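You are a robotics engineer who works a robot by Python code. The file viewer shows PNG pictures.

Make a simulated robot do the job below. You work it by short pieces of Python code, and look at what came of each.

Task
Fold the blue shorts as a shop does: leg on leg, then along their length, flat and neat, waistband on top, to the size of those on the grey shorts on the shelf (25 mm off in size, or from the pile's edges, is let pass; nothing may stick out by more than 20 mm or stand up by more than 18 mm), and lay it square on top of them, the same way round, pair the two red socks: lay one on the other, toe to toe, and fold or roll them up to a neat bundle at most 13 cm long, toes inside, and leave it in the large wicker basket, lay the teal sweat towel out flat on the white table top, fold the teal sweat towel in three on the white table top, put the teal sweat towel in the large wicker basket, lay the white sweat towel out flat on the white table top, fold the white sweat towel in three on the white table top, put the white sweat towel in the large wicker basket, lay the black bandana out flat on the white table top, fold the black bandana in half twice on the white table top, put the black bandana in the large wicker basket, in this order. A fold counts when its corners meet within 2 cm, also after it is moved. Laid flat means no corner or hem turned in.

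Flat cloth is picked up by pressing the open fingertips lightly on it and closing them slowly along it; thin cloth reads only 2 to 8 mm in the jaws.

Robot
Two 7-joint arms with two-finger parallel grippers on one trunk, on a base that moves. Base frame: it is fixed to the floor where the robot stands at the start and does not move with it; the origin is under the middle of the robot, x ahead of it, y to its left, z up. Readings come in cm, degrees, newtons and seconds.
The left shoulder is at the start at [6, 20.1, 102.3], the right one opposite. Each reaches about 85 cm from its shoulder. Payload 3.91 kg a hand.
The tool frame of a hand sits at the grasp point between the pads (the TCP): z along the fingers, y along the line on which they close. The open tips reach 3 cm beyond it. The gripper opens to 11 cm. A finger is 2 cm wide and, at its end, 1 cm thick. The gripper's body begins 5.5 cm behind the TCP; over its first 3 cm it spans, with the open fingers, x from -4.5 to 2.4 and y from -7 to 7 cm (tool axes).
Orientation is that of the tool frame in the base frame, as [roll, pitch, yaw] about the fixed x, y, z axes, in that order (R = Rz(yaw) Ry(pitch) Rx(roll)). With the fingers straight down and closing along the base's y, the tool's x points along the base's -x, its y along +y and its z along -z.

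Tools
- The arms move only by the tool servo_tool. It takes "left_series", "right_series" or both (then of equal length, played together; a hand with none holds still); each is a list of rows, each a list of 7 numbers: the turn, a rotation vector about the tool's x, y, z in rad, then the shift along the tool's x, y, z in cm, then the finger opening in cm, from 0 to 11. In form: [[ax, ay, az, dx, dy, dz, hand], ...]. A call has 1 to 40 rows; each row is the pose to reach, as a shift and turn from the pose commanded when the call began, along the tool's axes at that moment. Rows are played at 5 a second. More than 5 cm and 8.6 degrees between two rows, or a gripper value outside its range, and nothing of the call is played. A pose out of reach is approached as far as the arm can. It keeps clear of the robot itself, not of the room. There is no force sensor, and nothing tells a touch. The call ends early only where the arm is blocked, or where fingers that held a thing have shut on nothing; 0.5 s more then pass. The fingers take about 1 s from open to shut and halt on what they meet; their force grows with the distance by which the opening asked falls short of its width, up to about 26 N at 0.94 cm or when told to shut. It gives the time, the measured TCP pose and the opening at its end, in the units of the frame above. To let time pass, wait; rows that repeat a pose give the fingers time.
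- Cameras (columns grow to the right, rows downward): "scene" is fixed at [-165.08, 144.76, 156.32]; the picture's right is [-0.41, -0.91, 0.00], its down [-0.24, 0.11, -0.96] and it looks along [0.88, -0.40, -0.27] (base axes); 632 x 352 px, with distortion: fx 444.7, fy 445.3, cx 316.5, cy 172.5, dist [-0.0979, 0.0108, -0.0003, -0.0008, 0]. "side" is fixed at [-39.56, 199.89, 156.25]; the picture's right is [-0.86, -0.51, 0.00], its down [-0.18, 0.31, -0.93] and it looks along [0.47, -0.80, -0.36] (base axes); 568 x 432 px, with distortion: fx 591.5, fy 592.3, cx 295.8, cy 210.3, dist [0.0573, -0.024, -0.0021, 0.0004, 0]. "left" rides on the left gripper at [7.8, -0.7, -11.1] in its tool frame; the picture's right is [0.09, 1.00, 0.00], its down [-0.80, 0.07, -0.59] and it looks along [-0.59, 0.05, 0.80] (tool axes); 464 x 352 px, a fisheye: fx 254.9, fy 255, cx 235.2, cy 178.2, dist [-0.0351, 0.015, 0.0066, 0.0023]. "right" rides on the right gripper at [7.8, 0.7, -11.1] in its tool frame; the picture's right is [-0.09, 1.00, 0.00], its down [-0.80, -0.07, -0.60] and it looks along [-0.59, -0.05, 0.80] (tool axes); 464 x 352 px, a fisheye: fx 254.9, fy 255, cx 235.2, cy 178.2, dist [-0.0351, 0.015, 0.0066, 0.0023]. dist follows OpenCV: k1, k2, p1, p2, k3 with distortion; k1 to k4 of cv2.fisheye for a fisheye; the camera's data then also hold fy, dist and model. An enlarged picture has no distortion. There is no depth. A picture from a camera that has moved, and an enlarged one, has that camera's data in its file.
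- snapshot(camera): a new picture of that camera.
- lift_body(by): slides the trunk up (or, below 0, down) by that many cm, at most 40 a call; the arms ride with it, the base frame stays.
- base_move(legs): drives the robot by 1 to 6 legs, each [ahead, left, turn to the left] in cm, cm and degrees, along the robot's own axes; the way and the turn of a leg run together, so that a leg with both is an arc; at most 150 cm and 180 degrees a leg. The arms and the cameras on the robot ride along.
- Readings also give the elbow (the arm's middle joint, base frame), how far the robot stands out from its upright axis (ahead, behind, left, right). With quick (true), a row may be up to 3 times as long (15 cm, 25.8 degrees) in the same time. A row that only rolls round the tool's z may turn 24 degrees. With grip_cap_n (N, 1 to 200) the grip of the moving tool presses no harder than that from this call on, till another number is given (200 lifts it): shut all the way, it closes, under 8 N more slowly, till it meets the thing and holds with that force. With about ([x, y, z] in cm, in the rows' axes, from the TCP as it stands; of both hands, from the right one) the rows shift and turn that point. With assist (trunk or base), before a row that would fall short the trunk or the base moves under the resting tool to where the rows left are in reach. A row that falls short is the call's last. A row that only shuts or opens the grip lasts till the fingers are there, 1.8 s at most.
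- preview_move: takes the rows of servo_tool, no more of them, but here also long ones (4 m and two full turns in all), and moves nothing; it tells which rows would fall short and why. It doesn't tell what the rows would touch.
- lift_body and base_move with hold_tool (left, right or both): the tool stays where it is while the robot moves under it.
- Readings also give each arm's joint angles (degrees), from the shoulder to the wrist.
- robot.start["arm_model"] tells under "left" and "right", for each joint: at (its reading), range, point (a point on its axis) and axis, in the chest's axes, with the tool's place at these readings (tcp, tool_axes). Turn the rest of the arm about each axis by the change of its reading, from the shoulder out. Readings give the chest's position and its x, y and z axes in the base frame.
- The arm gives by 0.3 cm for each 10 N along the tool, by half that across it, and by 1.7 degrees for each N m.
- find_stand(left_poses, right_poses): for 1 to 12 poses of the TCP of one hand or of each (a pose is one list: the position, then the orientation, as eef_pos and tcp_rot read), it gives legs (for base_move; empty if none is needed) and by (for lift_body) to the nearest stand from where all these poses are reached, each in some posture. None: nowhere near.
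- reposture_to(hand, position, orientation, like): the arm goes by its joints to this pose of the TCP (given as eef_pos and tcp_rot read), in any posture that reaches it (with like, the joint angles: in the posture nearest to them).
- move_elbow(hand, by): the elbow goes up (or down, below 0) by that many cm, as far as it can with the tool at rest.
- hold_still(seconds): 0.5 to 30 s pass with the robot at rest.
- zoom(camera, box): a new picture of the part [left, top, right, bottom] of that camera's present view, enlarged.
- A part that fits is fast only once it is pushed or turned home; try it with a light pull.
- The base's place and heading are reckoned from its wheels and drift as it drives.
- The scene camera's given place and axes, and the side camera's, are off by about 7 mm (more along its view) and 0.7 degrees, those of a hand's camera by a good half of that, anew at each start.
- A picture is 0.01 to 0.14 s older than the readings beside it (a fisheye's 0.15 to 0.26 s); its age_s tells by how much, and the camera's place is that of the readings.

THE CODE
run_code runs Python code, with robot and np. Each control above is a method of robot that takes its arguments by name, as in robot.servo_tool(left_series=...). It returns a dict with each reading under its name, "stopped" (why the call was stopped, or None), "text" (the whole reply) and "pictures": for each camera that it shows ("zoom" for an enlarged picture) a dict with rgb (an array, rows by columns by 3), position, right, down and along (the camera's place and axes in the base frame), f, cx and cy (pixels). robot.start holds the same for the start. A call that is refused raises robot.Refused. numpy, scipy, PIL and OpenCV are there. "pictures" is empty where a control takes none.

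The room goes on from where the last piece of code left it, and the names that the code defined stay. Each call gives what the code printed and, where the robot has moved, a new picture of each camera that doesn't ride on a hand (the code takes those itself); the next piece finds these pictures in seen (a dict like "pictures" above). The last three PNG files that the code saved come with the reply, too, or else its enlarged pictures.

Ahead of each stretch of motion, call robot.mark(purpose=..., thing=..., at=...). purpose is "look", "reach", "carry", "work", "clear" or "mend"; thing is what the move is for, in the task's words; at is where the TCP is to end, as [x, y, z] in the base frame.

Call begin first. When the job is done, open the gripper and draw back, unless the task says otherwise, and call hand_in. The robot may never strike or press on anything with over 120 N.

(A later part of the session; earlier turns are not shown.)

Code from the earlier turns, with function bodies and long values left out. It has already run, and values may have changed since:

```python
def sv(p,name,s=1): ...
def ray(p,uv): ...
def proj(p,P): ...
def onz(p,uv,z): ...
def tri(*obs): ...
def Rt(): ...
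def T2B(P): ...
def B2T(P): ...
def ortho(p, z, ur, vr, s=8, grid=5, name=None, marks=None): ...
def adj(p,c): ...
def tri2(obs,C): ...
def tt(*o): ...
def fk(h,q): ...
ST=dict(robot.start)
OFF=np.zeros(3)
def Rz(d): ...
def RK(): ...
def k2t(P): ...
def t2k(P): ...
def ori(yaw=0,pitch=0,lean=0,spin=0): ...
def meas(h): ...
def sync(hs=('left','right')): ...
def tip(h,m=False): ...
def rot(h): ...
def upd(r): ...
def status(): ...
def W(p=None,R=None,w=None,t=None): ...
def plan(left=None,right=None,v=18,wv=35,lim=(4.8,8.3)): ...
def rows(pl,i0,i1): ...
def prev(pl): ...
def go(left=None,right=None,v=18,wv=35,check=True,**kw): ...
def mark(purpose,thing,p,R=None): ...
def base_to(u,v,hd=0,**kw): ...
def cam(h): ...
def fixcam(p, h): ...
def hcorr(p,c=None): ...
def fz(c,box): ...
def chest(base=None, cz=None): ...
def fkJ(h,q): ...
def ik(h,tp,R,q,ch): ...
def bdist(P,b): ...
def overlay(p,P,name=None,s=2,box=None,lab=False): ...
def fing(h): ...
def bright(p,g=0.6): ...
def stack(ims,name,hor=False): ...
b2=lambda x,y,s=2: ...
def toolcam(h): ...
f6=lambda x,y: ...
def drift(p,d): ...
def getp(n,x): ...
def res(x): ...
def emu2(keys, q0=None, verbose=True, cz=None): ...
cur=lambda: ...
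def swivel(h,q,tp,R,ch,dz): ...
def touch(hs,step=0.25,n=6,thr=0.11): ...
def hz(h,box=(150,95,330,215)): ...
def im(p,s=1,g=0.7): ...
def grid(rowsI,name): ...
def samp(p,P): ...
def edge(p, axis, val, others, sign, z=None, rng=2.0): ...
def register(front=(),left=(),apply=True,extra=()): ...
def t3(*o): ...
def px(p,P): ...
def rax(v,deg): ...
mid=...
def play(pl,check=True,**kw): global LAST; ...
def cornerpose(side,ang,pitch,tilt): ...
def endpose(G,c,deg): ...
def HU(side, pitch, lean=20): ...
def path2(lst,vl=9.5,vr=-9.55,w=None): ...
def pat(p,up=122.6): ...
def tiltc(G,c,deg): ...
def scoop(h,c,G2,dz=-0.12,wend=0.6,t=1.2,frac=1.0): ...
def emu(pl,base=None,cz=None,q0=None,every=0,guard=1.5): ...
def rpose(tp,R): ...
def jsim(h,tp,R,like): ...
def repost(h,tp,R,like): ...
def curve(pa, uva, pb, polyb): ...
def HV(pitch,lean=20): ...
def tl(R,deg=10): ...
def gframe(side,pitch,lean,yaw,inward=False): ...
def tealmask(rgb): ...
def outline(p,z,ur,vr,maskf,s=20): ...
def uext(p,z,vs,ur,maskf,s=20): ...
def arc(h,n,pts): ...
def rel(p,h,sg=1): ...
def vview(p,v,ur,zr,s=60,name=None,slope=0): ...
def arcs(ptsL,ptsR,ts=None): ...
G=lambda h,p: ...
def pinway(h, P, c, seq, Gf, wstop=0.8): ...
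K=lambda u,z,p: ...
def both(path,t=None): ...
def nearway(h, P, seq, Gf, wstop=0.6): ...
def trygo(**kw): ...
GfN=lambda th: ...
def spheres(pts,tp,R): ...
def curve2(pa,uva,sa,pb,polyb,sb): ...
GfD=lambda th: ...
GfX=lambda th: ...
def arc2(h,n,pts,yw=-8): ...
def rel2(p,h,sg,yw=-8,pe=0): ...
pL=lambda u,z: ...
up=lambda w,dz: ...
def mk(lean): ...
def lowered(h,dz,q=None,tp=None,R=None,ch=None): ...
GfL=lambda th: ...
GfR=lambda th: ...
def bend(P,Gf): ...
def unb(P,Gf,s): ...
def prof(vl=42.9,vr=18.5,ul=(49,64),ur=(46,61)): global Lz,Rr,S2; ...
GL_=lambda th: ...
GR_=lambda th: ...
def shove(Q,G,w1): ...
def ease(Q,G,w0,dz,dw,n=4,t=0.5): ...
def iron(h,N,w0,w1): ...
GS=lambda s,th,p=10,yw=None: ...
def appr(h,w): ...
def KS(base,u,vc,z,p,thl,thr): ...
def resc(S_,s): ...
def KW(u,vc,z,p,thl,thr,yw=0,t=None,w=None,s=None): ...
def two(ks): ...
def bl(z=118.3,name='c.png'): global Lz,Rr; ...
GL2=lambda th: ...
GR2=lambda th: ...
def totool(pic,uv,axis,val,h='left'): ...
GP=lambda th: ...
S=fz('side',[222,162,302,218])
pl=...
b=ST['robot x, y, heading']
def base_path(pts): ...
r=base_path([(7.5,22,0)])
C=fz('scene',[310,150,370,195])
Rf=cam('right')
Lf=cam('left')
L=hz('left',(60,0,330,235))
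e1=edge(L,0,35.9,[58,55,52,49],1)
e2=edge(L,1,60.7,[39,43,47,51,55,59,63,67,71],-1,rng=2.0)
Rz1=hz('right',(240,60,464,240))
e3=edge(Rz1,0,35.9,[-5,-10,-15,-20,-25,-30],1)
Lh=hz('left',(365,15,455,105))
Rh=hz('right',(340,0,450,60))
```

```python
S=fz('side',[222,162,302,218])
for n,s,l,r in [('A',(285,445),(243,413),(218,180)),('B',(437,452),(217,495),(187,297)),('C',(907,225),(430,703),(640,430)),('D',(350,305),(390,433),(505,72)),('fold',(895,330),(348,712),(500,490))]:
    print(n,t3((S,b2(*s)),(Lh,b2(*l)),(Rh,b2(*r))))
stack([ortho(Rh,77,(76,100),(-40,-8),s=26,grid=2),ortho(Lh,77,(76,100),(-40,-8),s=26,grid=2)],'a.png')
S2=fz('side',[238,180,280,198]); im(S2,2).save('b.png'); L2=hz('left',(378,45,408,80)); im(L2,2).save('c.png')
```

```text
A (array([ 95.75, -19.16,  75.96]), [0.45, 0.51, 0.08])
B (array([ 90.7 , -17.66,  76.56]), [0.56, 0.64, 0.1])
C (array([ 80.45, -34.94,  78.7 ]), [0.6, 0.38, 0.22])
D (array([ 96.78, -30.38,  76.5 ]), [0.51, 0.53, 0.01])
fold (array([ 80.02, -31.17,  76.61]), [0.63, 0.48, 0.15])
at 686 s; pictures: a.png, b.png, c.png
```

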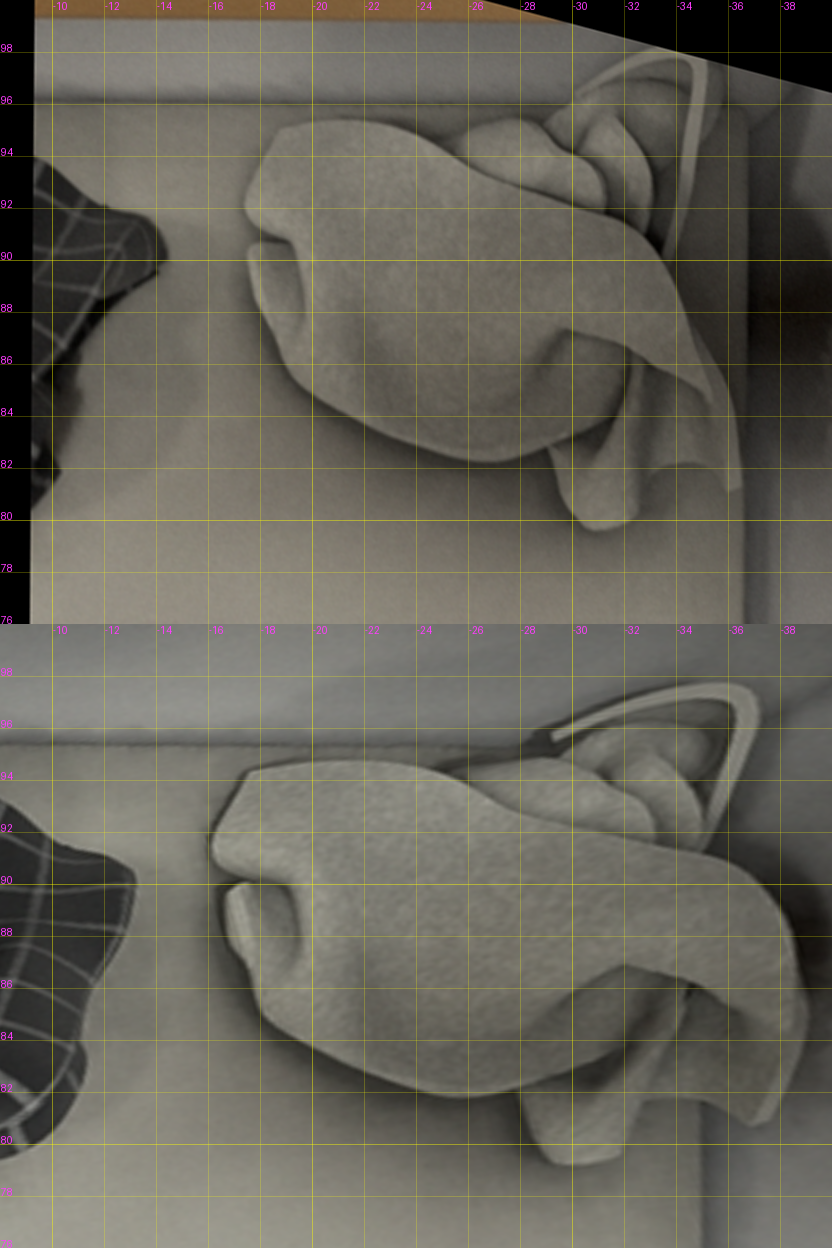

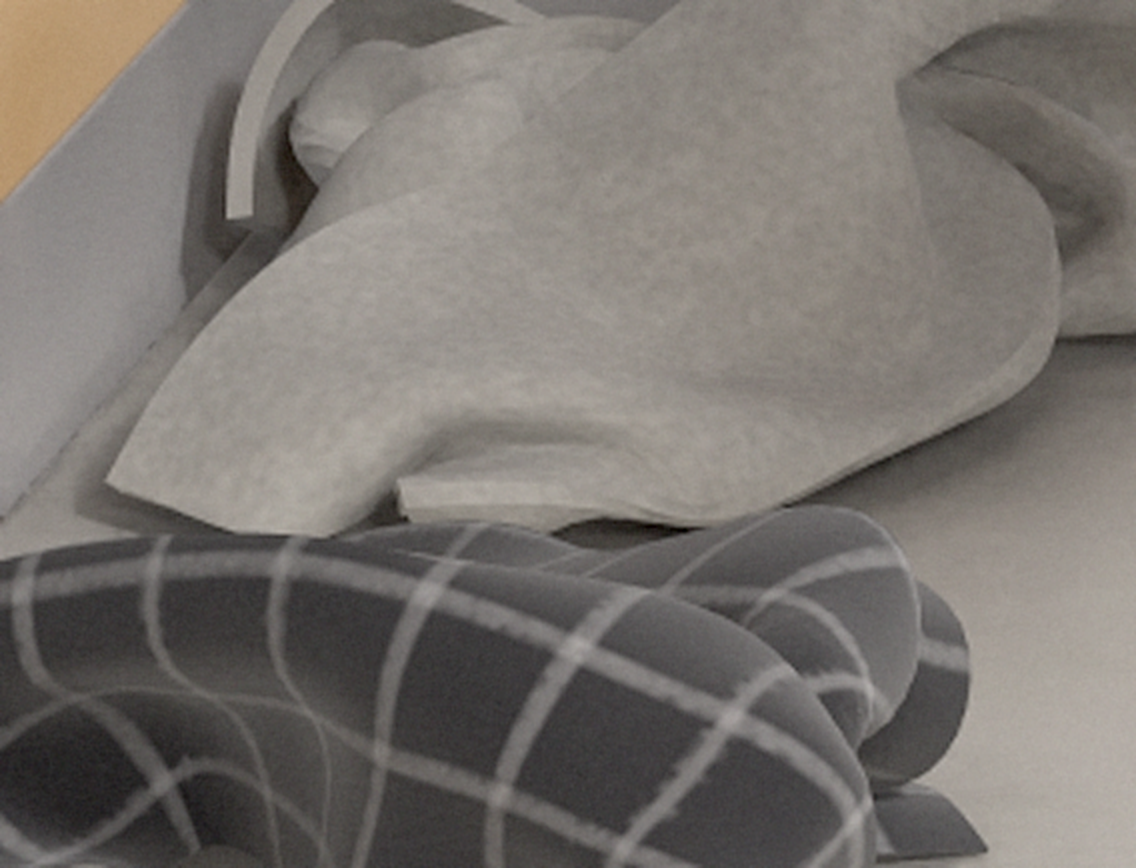

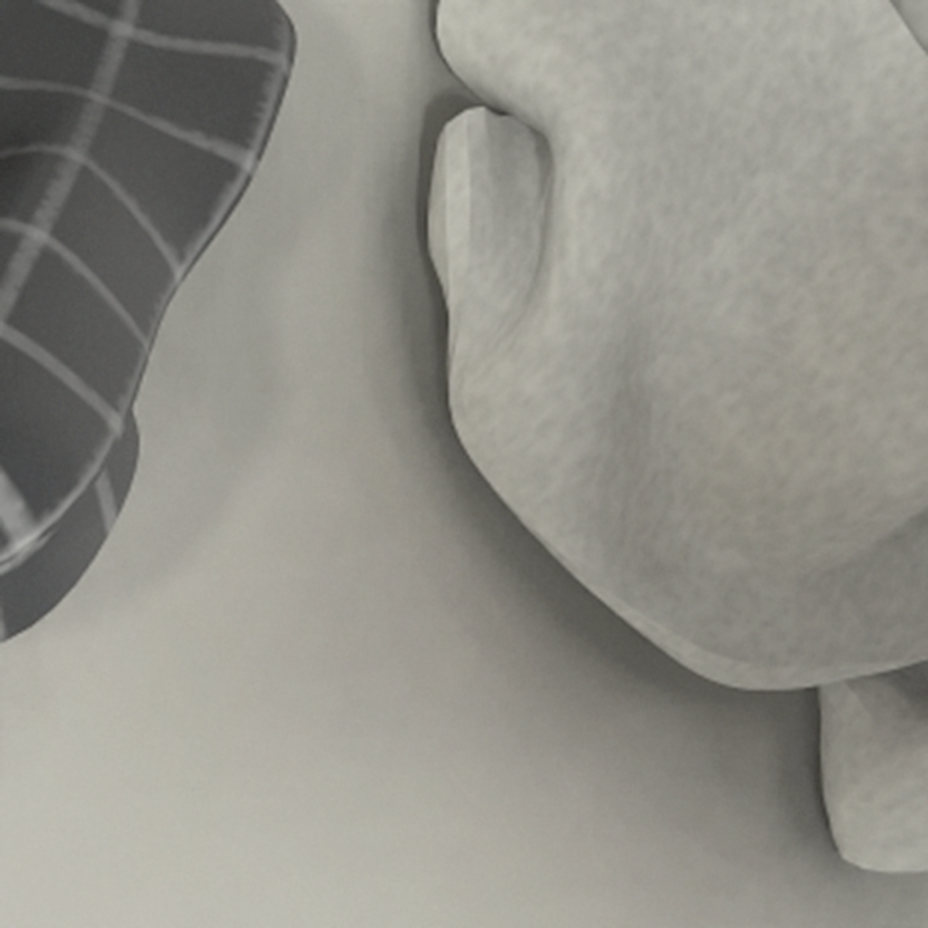

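```python
GA=lambda th,p=36:Rz(-25)@ori(0,p,-th,180)
print(GA(-10).round(2))
pl=plan(left=[W([50,42,108],ori(-15,30,12,150)),W([48,44,100],ori(-30,30,12,120))],right=[W([56,2,104],GA(0,33)),W([61,-6,92],GA(0,38))],v=18); q1=emu(pl)
emu2([([7.3,23,0],{'right':([61,-6,92],GA(0,38)),'left':([48,44,100],ori(-30,30,12,120))}),([18.5,23,0],{'right':([72.2,-6,92],GA(0,38)),'left':([59.2,44,100],ori(-30,30,12,120))}),([18.5,23,0],{'right':([90,-16.5,83.5],GA(0,38)),'left':([59.2,44,100],ori(-30,30,12,120))}),([18.5,23,0],{'right':([93.6,-19,76.8],GA(-15,36)),'left':([59.2,44,100],ori(-30,30,12,120))})],q1)
```

```text
[[ 0.78 -0.42  0.47]
 [-0.25 -0.89 -0.38]
 [ 0.58  0.17 -0.8 ]]
left rows 15 q [-125.  -84.  -44.  119.  -84.  115. -172.] elbow [33. 70. 97.] wrist [ 38.  53. 122.] err 12.18 {}
right rows 15 q [ 32.  29.  42. 113. -95.  48. -89.] elbow [ 27. -16. 127.] wrist [ 48.   0. 111.] err 0.03 {'shelf': 7.2}
arm-arm 20.5
  [18.5, 23, 0] aa 27.3 err 12.0 {'shelf': 1.5, 'bfront': 6.1} [ 38. -16. 127.] [44. 70. 97.] [ 33.  29.  42. 113. -95.  48. -89.] [-126.  -84.  -44.  119.  -84.  115. -172.]
  [18.5, 23, 0] aa 27.3 err 12.0 {'shelf': -0.3, 'wall': 7.7, 'bfront': 6.1} [ 49. -18. 114.] [44. 70. 97.] [  32.   59.   36.   67.  -91.   42. -119.] [-126.  -84.  -44.  119.  -84.  115. -172.]
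  [18.5, 23, 0] aa 27.3 err 12.0 {'shelf': 1.3, 'table': 4.8, 'wall': 1.7, 'bfront': 6.1} [ 54. -12. 107.] [44. 70. 97.] [  23.   75.   30.   44.  -93.   50. -131.] [-126.  -84.  -44.  119.  -84.  115. -172.]
at 686 s; pictures: none, as the robot has not moved
```

```python
LW=gframe(1,12,15,0)
pl=plan(left=[W([49,42,108],mid(rot('left'),LW,.5)),W([44,45,100],LW)],right=[W([56,2,103],GA(0,34)),W([63,-7,88],GA(0,42))],v=18,wv=45); q1=emu(pl)
for bu in (15.5,17):
    d=bu-7.3; Lp=([44+d,45,100],LW); print(bu)
    emu2([([7.3,23,0],{'right':([63,-7,88],GA(0,42)),'left':([44,45,100],LW)}),([bu,23,0],{'right':([63+d,-7,88],GA(0,42)),'left':Lp}),([bu,23,0],{'right':([84,-13.5,85],GA(0,44)),'left':Lp}),([bu,23,0],{'right':([91.5,-17.5,80.5],GA(-5,42)),'left':Lp}),([bu,23,0],{'right':([93.6,-19,76.8],GA(-15,40)),'left':Lp})],q1)
```

```text
left rows 13 q [  58.   -7.   52.  118.    2.   55. -101.] elbow [ 11.  51. 135.] wrist [ 39.  51. 122.] err 0.05 {}
right rows 13 q [  32.   37.   37.  113. -111.   48.  -77.] elbow [ 30. -17. 124.] wrist [ 49.  -0. 105.] err 0.04 {}
arm-arm 20.3
15.5
  [15.5, 23, 0] aa 27.3 err 0.0 {'shelf': 5.8} [ 38. -17. 124.] [ 19.  51. 135.] [  32.   36.   37.  113. -111.   48.  -77.] [  58.   -7.   52.  118.    3.   55. -101.]
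  [15.5, 23, 0] aa 27.3 err 0.0 {'shelf': 2.8} [ 44. -17. 117.] [ 19.  51. 135.] [  31.   52.   33.   83. -107.   41.  -97.] [  58.   -7.   52.  118.    3.   55. -101.]
  [15.5, 23, 0] aa 27.3 err 0.0 {'shelf': 2.8, 'wall': 6.6} [ 49. -15. 110.] [ 19.  51. 135.] [  26.   68.   32.   54.  -96.   42. -121.] [  58.   -7.   52.  118.    3.   55. -101.]
  [15.5, 23, 0] aa 27.3 err 0.0 {'shelf': 4.7, 'table': 4.3, 'wall': 2.8} [ 52. -10. 104.] [ 19.  51. 135.] [  21.   79.   30.   35.  -95.   47. -134.] [  58.   -7.   52.  118.    3.   55. -101.]
17
  [17, 23, 0] aa 27.3 err 0.0 {'shelf': 5.8} [ 40. -17. 124.] [ 21.  51. 135.] [  32.   36.   37.  113. -111.   48.  -77.] [  58.   -7.   52.  118.    3.   55. -101.]
  [17, 23, 0] aa 27.3 err 0.0 {'shelf': 2.5} [ 45. -18. 118.] [ 21.  51. 135.] [  32.   50.   33.   87. -109.   40.  -93.] [  58.   -7.   52.  118.    3.   55. -101.]
  [17, 23, 0] aa 27.3 err 0.0 {'shelf': 2.5, 'wall': 6.6} [ 50. -15. 111.] [ 21.  51. 135.] [  28.   66.   31.   59.  -98.   41. -117.] [  58.   -7.   52.  118.    3.   55. -101.]
  [17, 23, 0] aa 27.3 err 0.0 {'shelf': 3.9, 'table': 4.3, 'wall': 2.8} [ 53. -12. 106.] [ 21.  51. 135.] [  22.   76.   29.   42.  -97.   47. -128.] [  58.   -7.   52.  118.    3.   55. -101.]
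at 686 s; pictures: none, as the robot has not moved
```

```python
mark('reach','white sweat towel',[93.6,-19,76.8],GA(-15,40)); play(pl)
r=base_path([(16.5,23,0)]); print(r['stopped'])
pl=plan(right=[W([83,-13,85.5],GA(0,44),4.5),W([89,-16,83],GA(-3,43),4.5)],v=14); emu(pl); play(pl); status()
Rr=hz('right',(110,20,370,215)); im(Rr,2).save('a.png'); S=fz('side',[222,150,312,218]); im(S,2).save('b.png'); ortho(Rr,76.8,(84,100),(-28,-10),s=45,grid=1,name='c.png')
```

```text
None
right rows 10 q [  28.   60.   31.   68. -101.   41. -110.] elbow [ 48. -16. 114.] wrist [ 75.  -8. 100.] err 0.05 {'shelf': 2.3}
arm-arm 27.3
t 692.9 base [16.29 22.93] 0.02 chest z 102.47
  left tip [53.01 45.13 99.92] dev [-0.05 -0.02  0.03] 0.19 w 3.16 elbow [ 19.79  51.13 135.2 ] q [58.0, -7.3, 51.7, 117.7, 2.7, 54.8, -100.6]
  right tip [ 88.9  -16.03  83.04] dev [-0.1  -0.03  0.04] 0.15 w 4.55 elbow [ 47.67 -16.08 114.1 ] q [28.4, 59.1, 31.0, 68.6, -100.1, 40.5, -109.7]
at 693 s; pictures: scene, side, a.png, b.png, c.png
```

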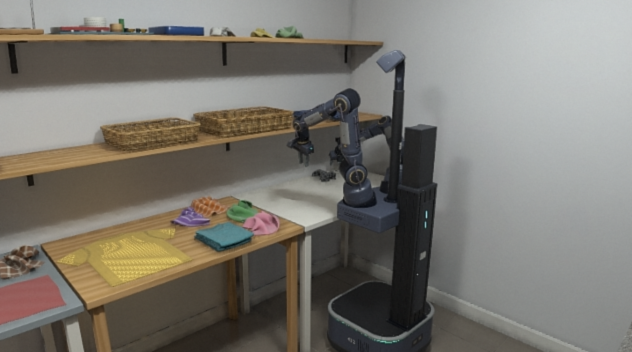

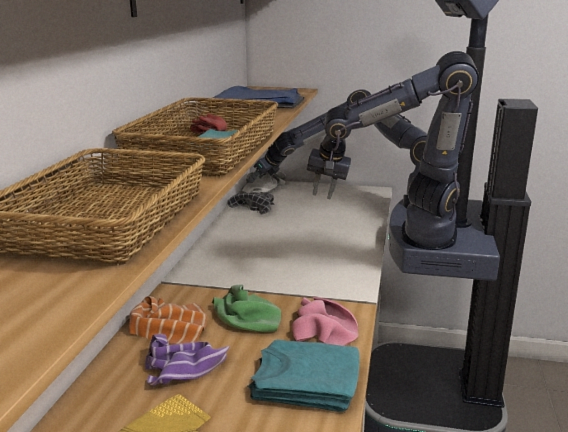

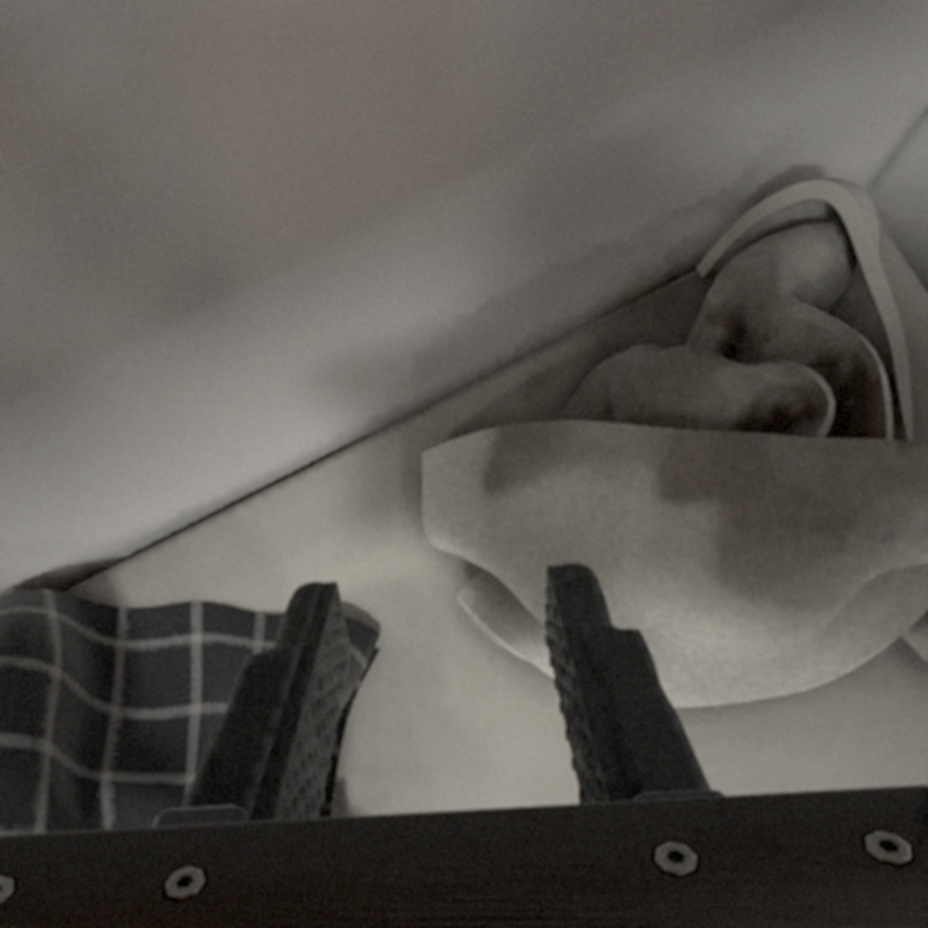

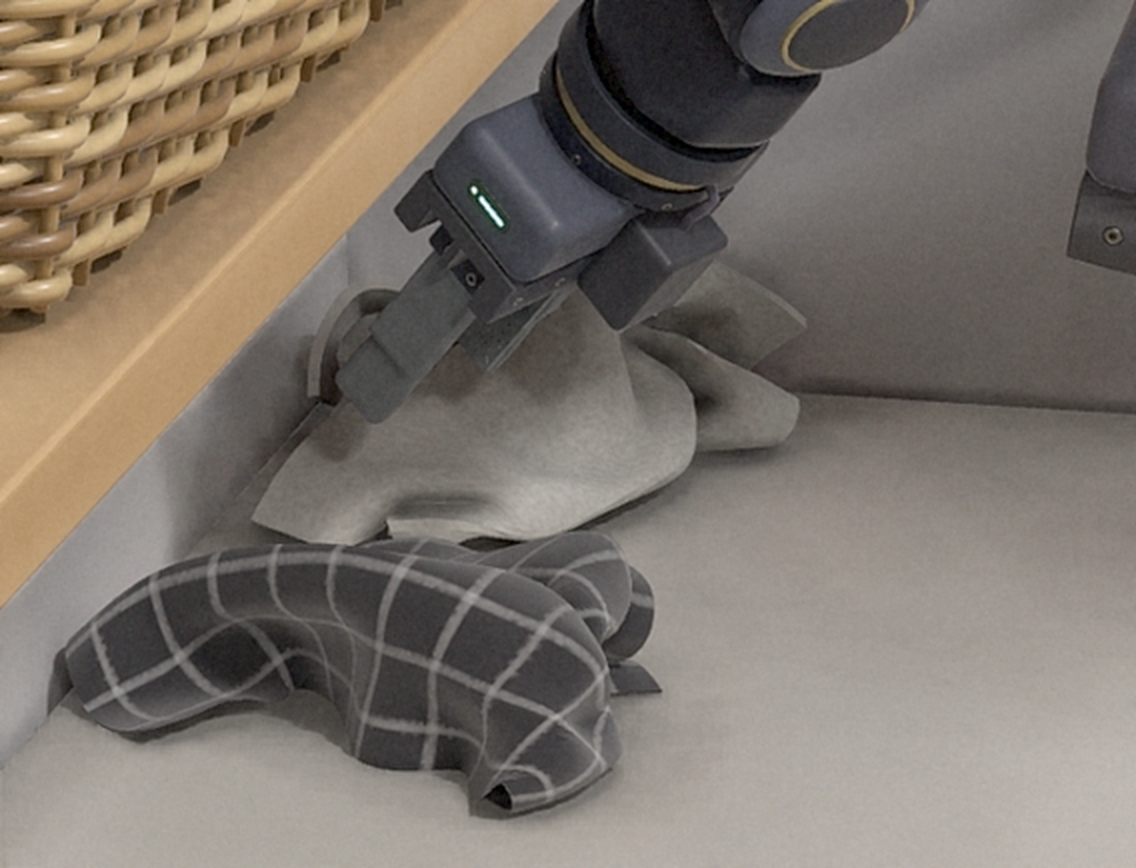

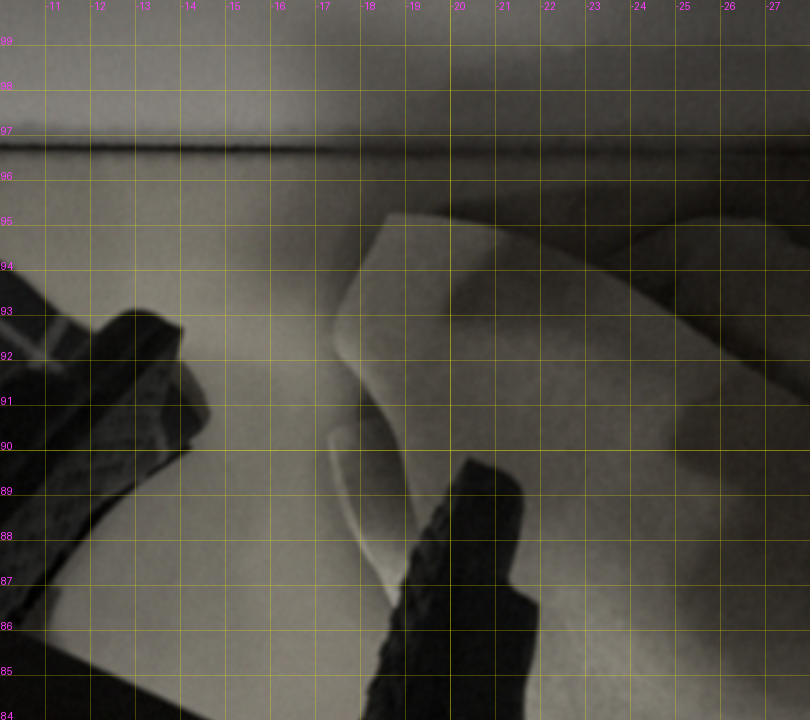

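```python
print('A',t3((S,b2(252,519)),(Rr,b2(421,453))))
print('bend',t3((S,b2(312,543)),(Rr,b2(428,540))))
poly=[(252,519),(270,482),(300,442),(330,410),(380,380)]
for q in [(460,436),(500,424),(560,420)]: print(curve2(Rr,q,2,S,poly,2))
print('bandana',B2T(onz(Rr,np.array([b2(380,630)]),77.5)), 'finger check',t3((S,b2(378,422)),(Rr,b2(338,584))))
```

```text
A (array([ 95.72, -18.69,  76.39]), [0.26, 0.26])
bend (array([ 93.17, -17.43,  76.15]), [0.45, 0.45])
(array([ 93.94, -19.34,  79.57]), 0.0)
(array([ 93.56, -20.44,  79.88]), 0.0)
(array([ 92.69, -21.88,  80.24]), 0.02)
bandana [[ 90.42 -14.58  77.5 ]] finger check (array([ 90.72, -14.19,  81.7 ]), [0.29, 0.29])
at 693 s; pictures: none, as the robot has not moved
```

```python
cA=np.array([np.sin(np.radians(25)),np.cos(np.radians(25)),0]); H=np.array([94.2,-18.15,0]); PA=H-2.7*cA+[0,0,76.95]
GA2=lambda th:GA(th,38); print(GA2(-5)[:,1], cA)
w0=pinway(None,PA,cA,[(-3,3.9,None)],GA2)[0]; print(w0['p'])
pl=plan(right=[W(w0['p']+[-0.8,0.4,3.2],w0['R'],3.9,0.9),W(w0['p'],w0['R'],3.9,0.9)],v=8); emu(pl,guard=1.0); play(pl); status()
Rr=hz('right',(150,70,330,205)); im(Rr,2).save('a.png'); S=fz('side',[226,165,286,210]); im(S,2).save('b.png')
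```

```text
[-0.42 -0.9   0.09] [0.42 0.91 0.  ]
[ 93.88 -18.83  76.85]
right rows 11 q [  26.   76.   35.   40.  -87.   42. -135.] elbow [ 52. -14. 105.] wrist [ 81. -12.  95.] err 0.03 {'shelf': 2.4, 'table': 5.7, 'wall': 3.4}
arm-arm 27.3
t 695.6 base [16.29 22.93] 0.02 chest z 102.48
  left tip [53.02 45.13 99.91] dev [-0.03 -0.02  0.02] 0.16 w 3.16 elbow [ 19.79  51.13 135.2 ] q [58.0, -7.2, 51.6, 117.7, 2.7, 54.8, -100.6]
  right tip [ 93.84 -18.9   76.94] dev [-0.05 -0.07  0.09] 0.22 w 3.95 elbow [ 51.47 -13.63 105.7 ] q [26.1, 75.2, 34.1, 40.4, -86.4, 41.5, -134.8]
at 696 s; pictures: scene, side, a.png, b.png
```

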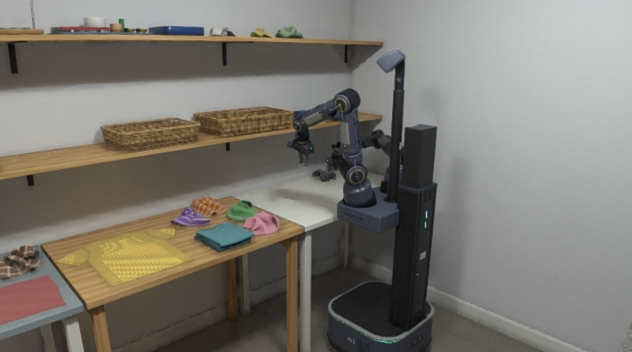

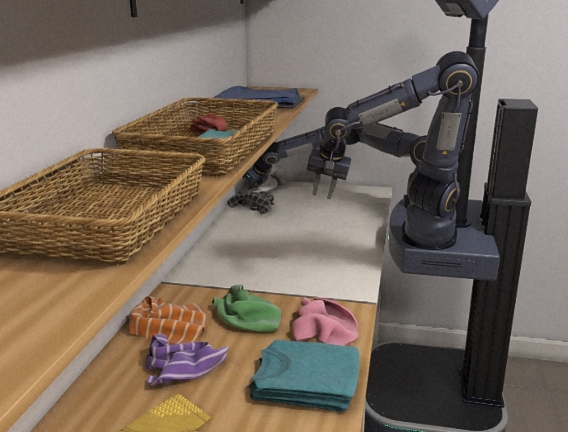

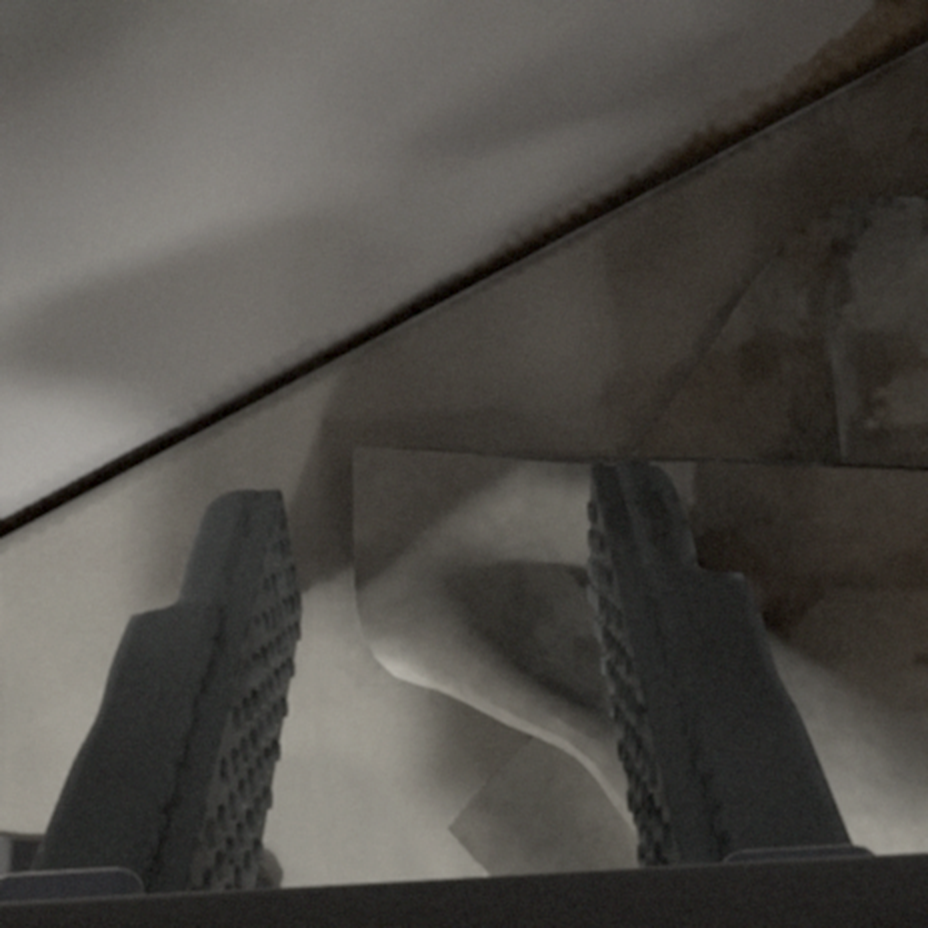

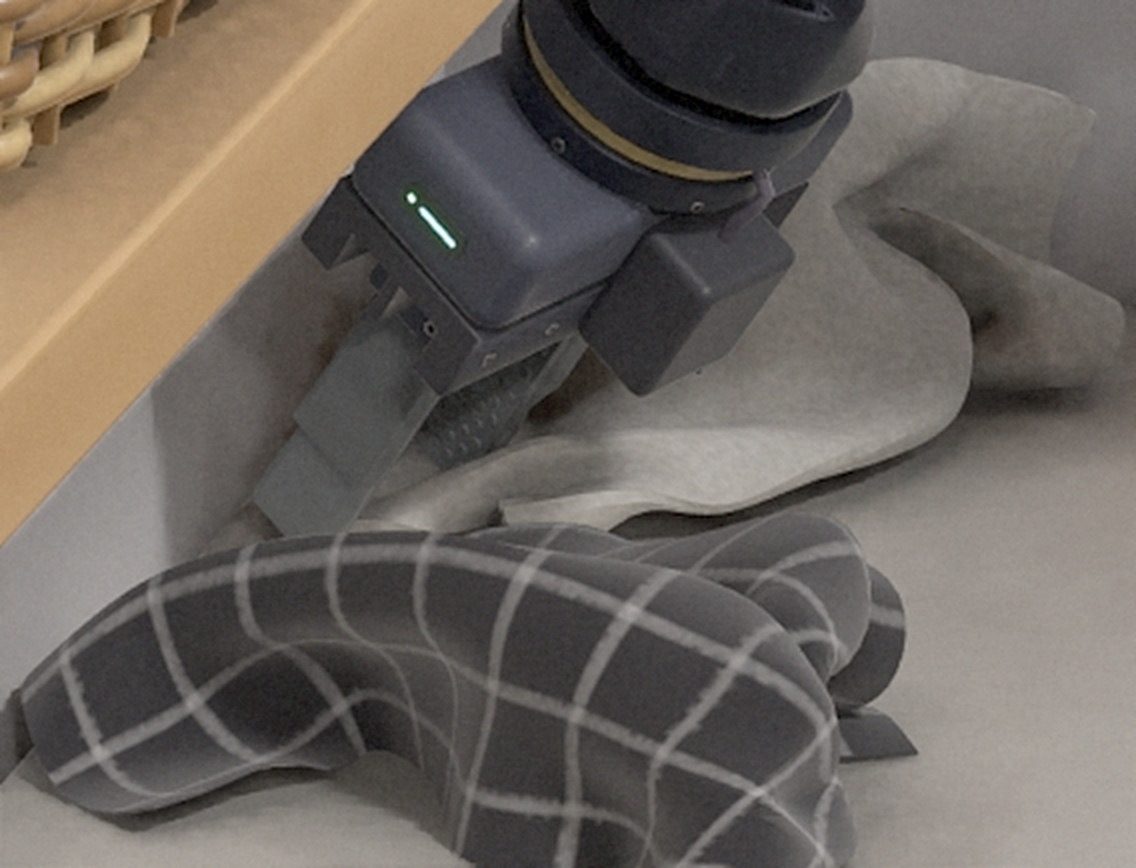

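```python
pl=plan(right=pinway(None,PA+[0,0,-0.05],cA,[(-4,3.0,0.5),(-6,2.0,0.6),(-8,0.9,0.6),(-8,0,0.5)],GA2,wstop=0.8),v=8); play(pl); status()
Rr=hz('right',(150,70,330,205)); im(Rr,2).save('a.png')
```

```text
t 698.6 base [16.29 22.93] 0.02 chest z 102.47
  left tip [53.02 45.13 99.92] dev [-0.03 -0.02  0.03] 0.16 w 3.16 elbow [ 19.79  51.13 135.2 ] q [58.0, -7.3, 51.6, 117.7, 2.7, 54.8, -100.6]
  right tip [ 93.16 -20.28  76.92] dev [-0.07 -0.05  0.07] 0.12 w 0.46 elbow [ 51.58 -13.35 106.  ] q [25.5, 74.8, 31.5, 40.5, -87.9, 43.1, -134.9]
at 699 s; pictures: scene, side, a.png
```

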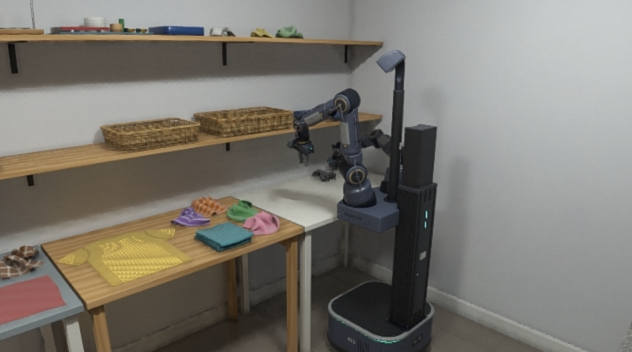

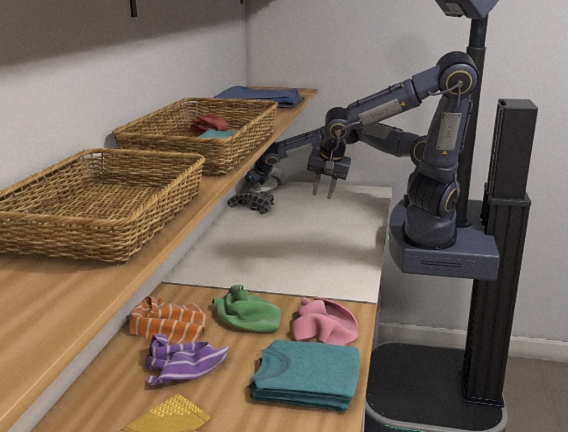

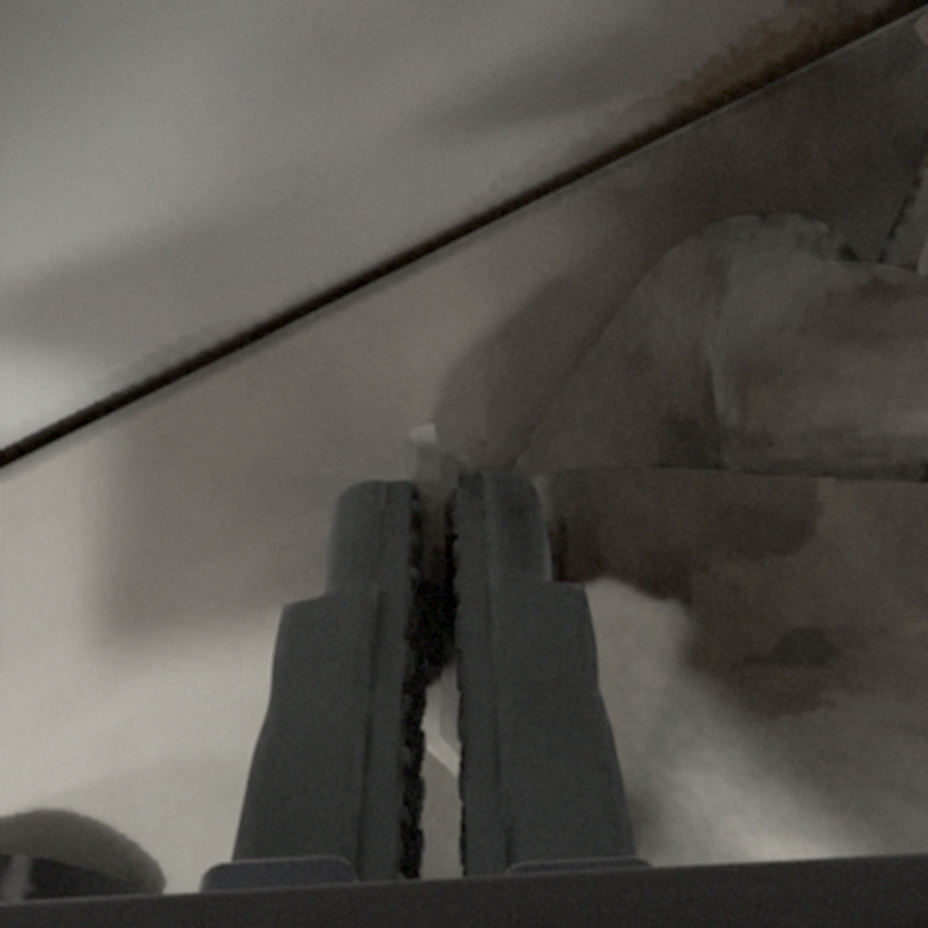

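```python
pl=plan(right=[W([91.5,-20.5,81],GA(-5,42)),W([82,-21,86],GA(0,46)),W([70,-20,90],GA(0,46)),W([63,-17,94],GA(0,42))],v=14); emu(pl,guard=1.2)
mark('carry','white sweat towel',[63,-17,94],GA(0,42))
try: play(pl)
except RuntimeError as e: print(e)
status(); S=fz('side',[222,120,362,225]); im(S,2).save('b.png'); Rf=cam('right'); im(Rf,2).save('a.png')
```

```text
right rows 16 q [ 48.   9.  32. 123. -98.  22. -93.] elbow [ 26. -13. 132.] wrist [ 49. -10. 111.] err 0.03 {'shelf': 2.7, 'table': 6.2, 'wall': 4.0}
arm-arm 27.3
t 702.3 base [16.29 22.93] 0.02 chest z 102.43
  left tip [53.01 45.13 99.92] dev [-0.04 -0.01  0.03] 0.16 w 3.16 elbow [ 19.83  51.22 135.2 ] q [58.0, -7.0, 51.8, 117.5, 2.4, 54.9, -100.3]
  right tip [ 62.98 -16.95  93.94] dev [-0.02  0.05 -0.06] 0.23 w 0.46 elbow [ 25.55 -12.61 132.4 ] q [50.8, 9.2, 34.5, 123.5, -98.0, 22.6, -93.3]
at 702 s; pictures: scene, side, b.png, a.png
```

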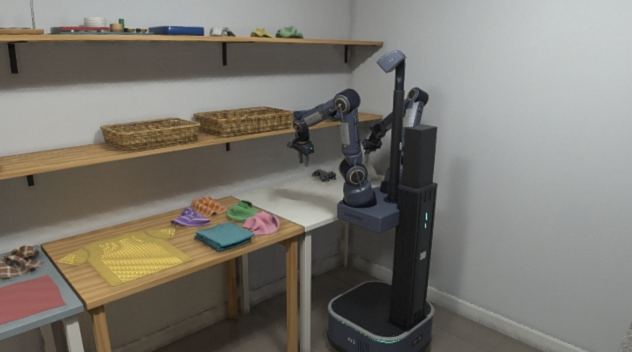

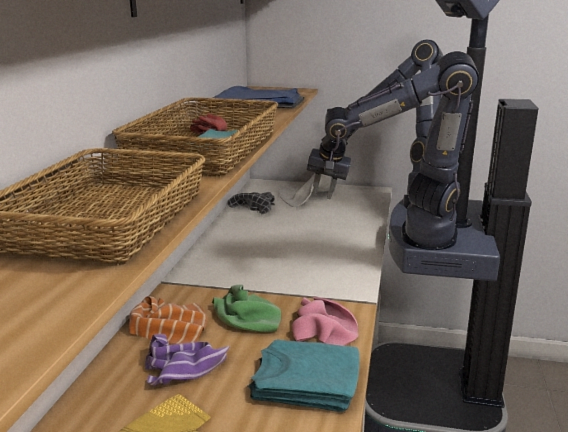

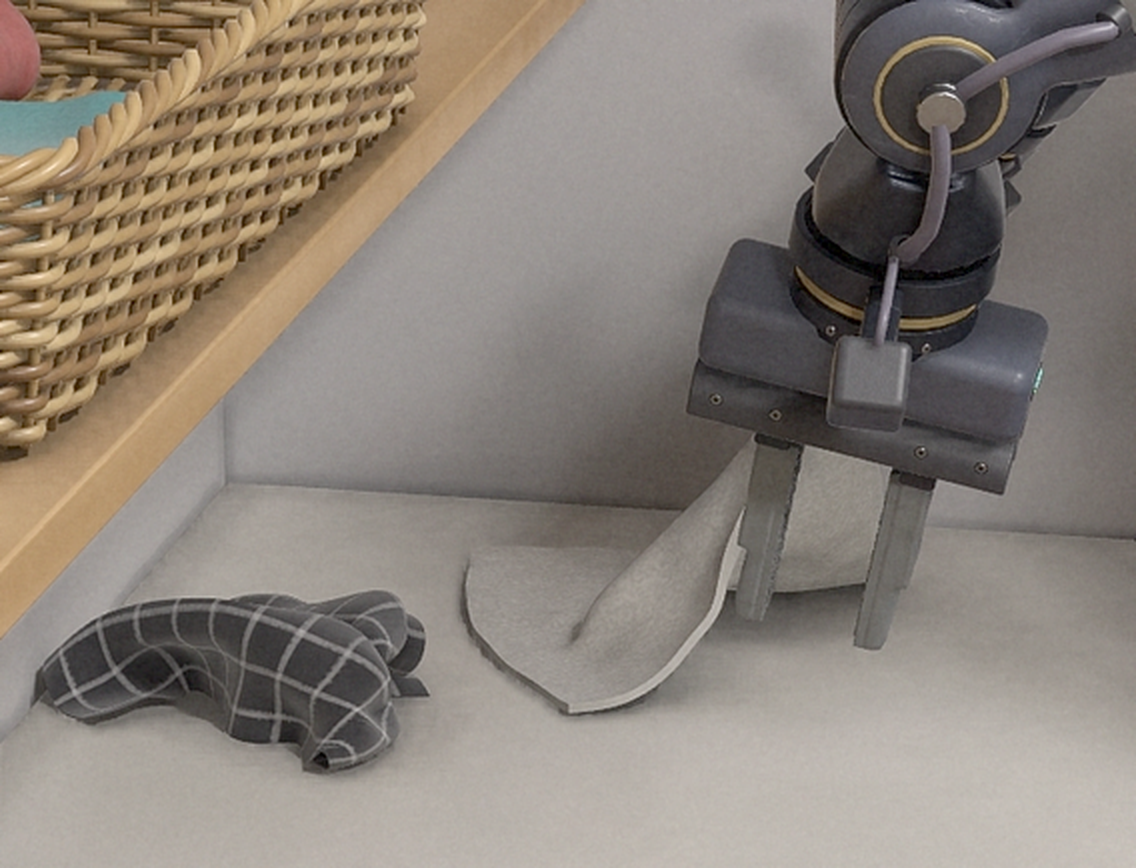

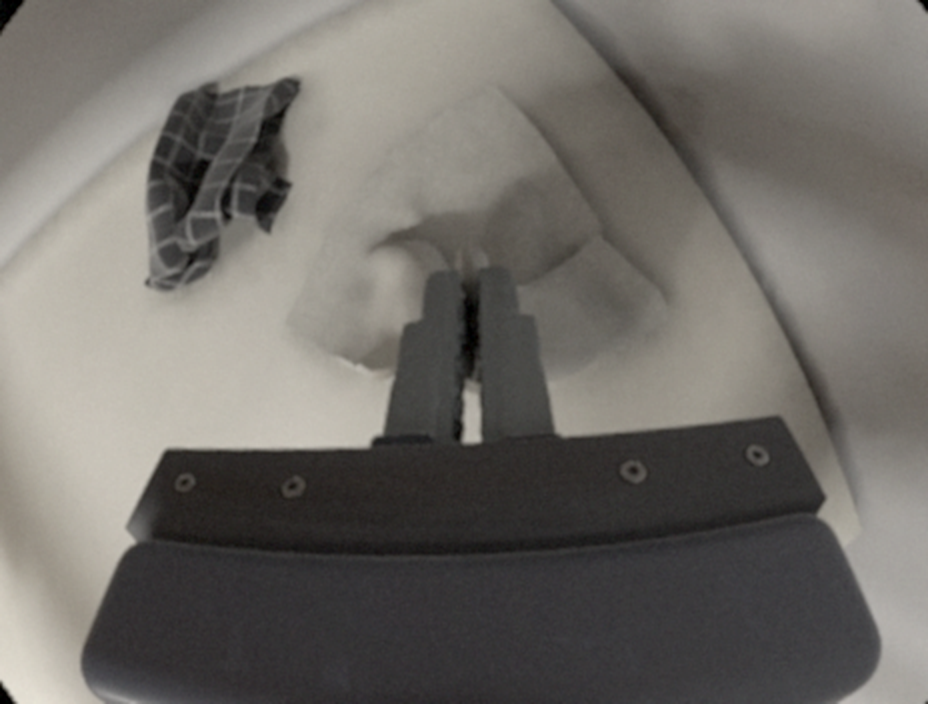

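```python
Rr=hz('right',(120,20,360,200)); im(Rr,2,g=1.0).save('a.png'); ortho(Rr,76.4,(52,86),(-38,-2),s=26,grid=2,name='b.png')
for q in [(288,322),(497,87),(668,303)]: print(B2T(onz(Rf,np.array([b2(*q)]),76.4)))
print(B2T(onz(S,np.array([b2(567,707),b2(470,550)]),76.4)))
Lf=hz('left',(0,0,464,352)); im(Lf,2).save('c.png')
```

```text
[[71.85 -5.68 76.4 ]]
[[ 80.8  -27.85  76.4 ]]
[[ 59.93 -29.62  76.4 ]]
[[ 72.51  -5.32  76.4 ]
 [ 81.84 -26.68  76.4 ]]
at 702 s; pictures: a.png, b.png, c.png
```

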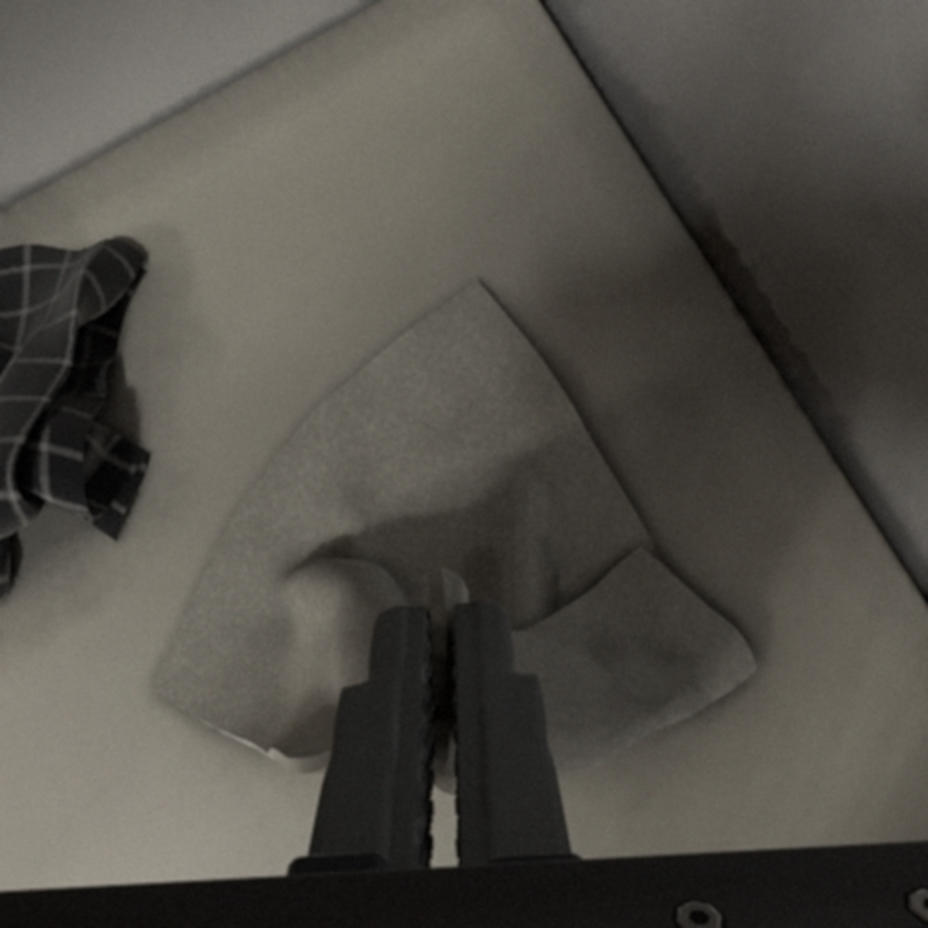

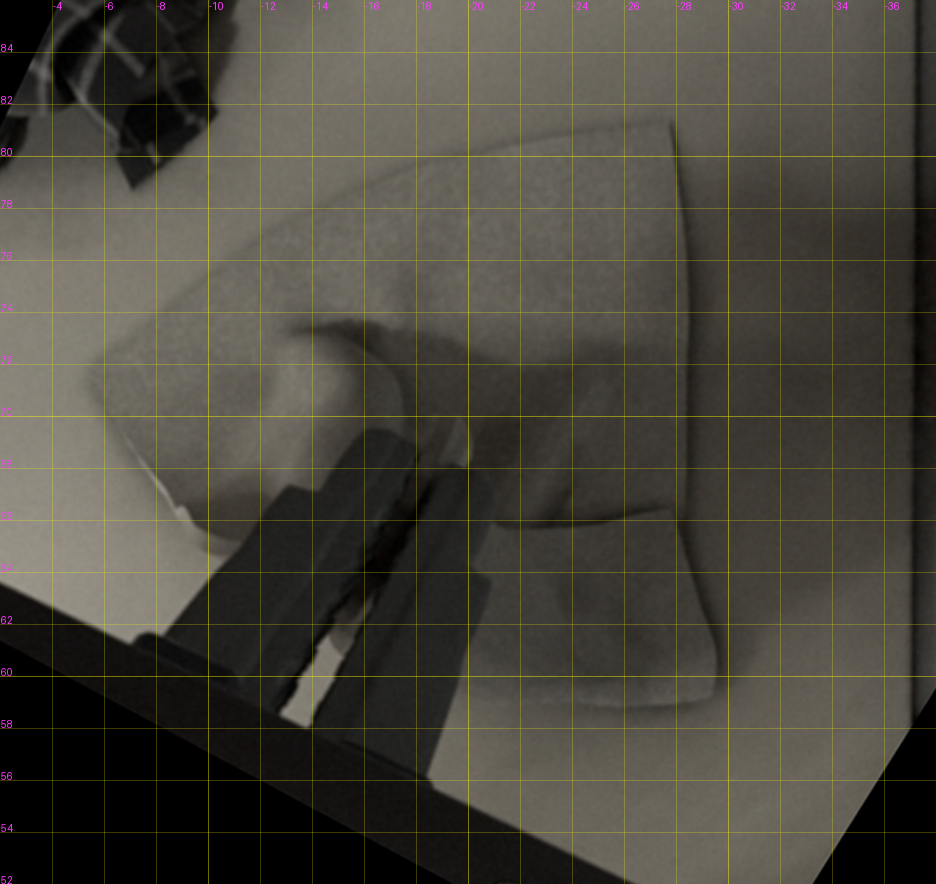

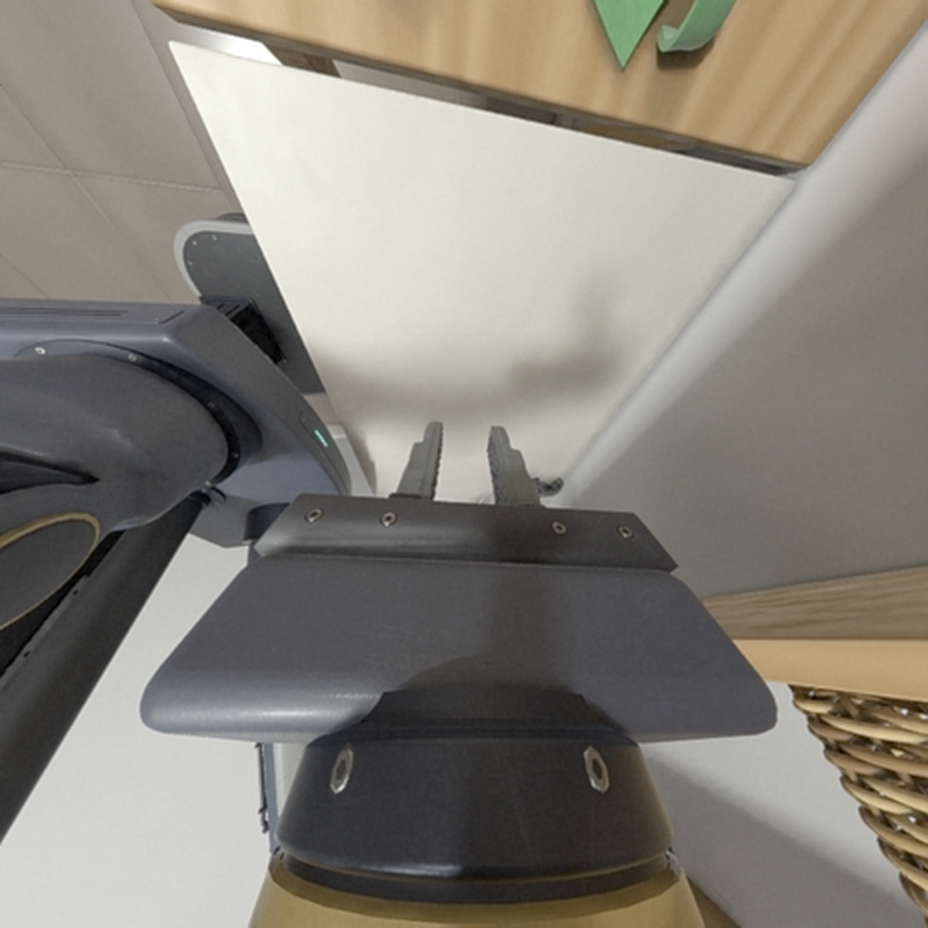

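```python
mark('work','white sweat towel',[48,-11,91],GA(0,30))
r=base_path([(6.8,23,0)]); print(r['stopped'])
pl=plan(right=[W([50,-14,93.5],ori(-35,32,0,180)),W([47.5,-10.5,90.5],ori(-45,25,0,180))],v=8); emu(pl)
try: play(pl)
except RuntimeError as e: print(e)
status(); S=fz('side',[250,130,390,235]); im(S,2).save('b.png'); Rf=cam('right'); im(Rf,2,1.0).save('a.png'); ortho(Rf,76.4,(40,86),(-38,4),s=20,grid=2,name='c.png')
```

```text
None
right rows 9 q [ 41.  13.  39. 125. -71.  46. -89.] elbow [ 18. -13. 132.] wrist [ 40.  -3. 112.] err 0.04 {}
arm-arm 27.3
t 706.3 base [ 6.64 23.24] 0.32 chest z 102.43
  left tip [43.6  45.22 99.91] dev [ 0.01  0.01 -0.02] 0.0 w 3.16 elbow [ 10.36  51.29 135.2 ] q [58.0, -7.0, 51.8, 117.5, 2.4, 54.9, -100.3]
  right tip [ 47.49 -10.52  90.5 ] dev [-0.01 -0.02 -0.  ] 0.14 w 0.44 elbow [ 18.31 -12.91 131.8 ] q [40.6, 12.5, 38.6, 125.4, -70.6, 45.4, -89.1]
at 706 s; pictures: scene, side, b.png, a.png, c.png
```

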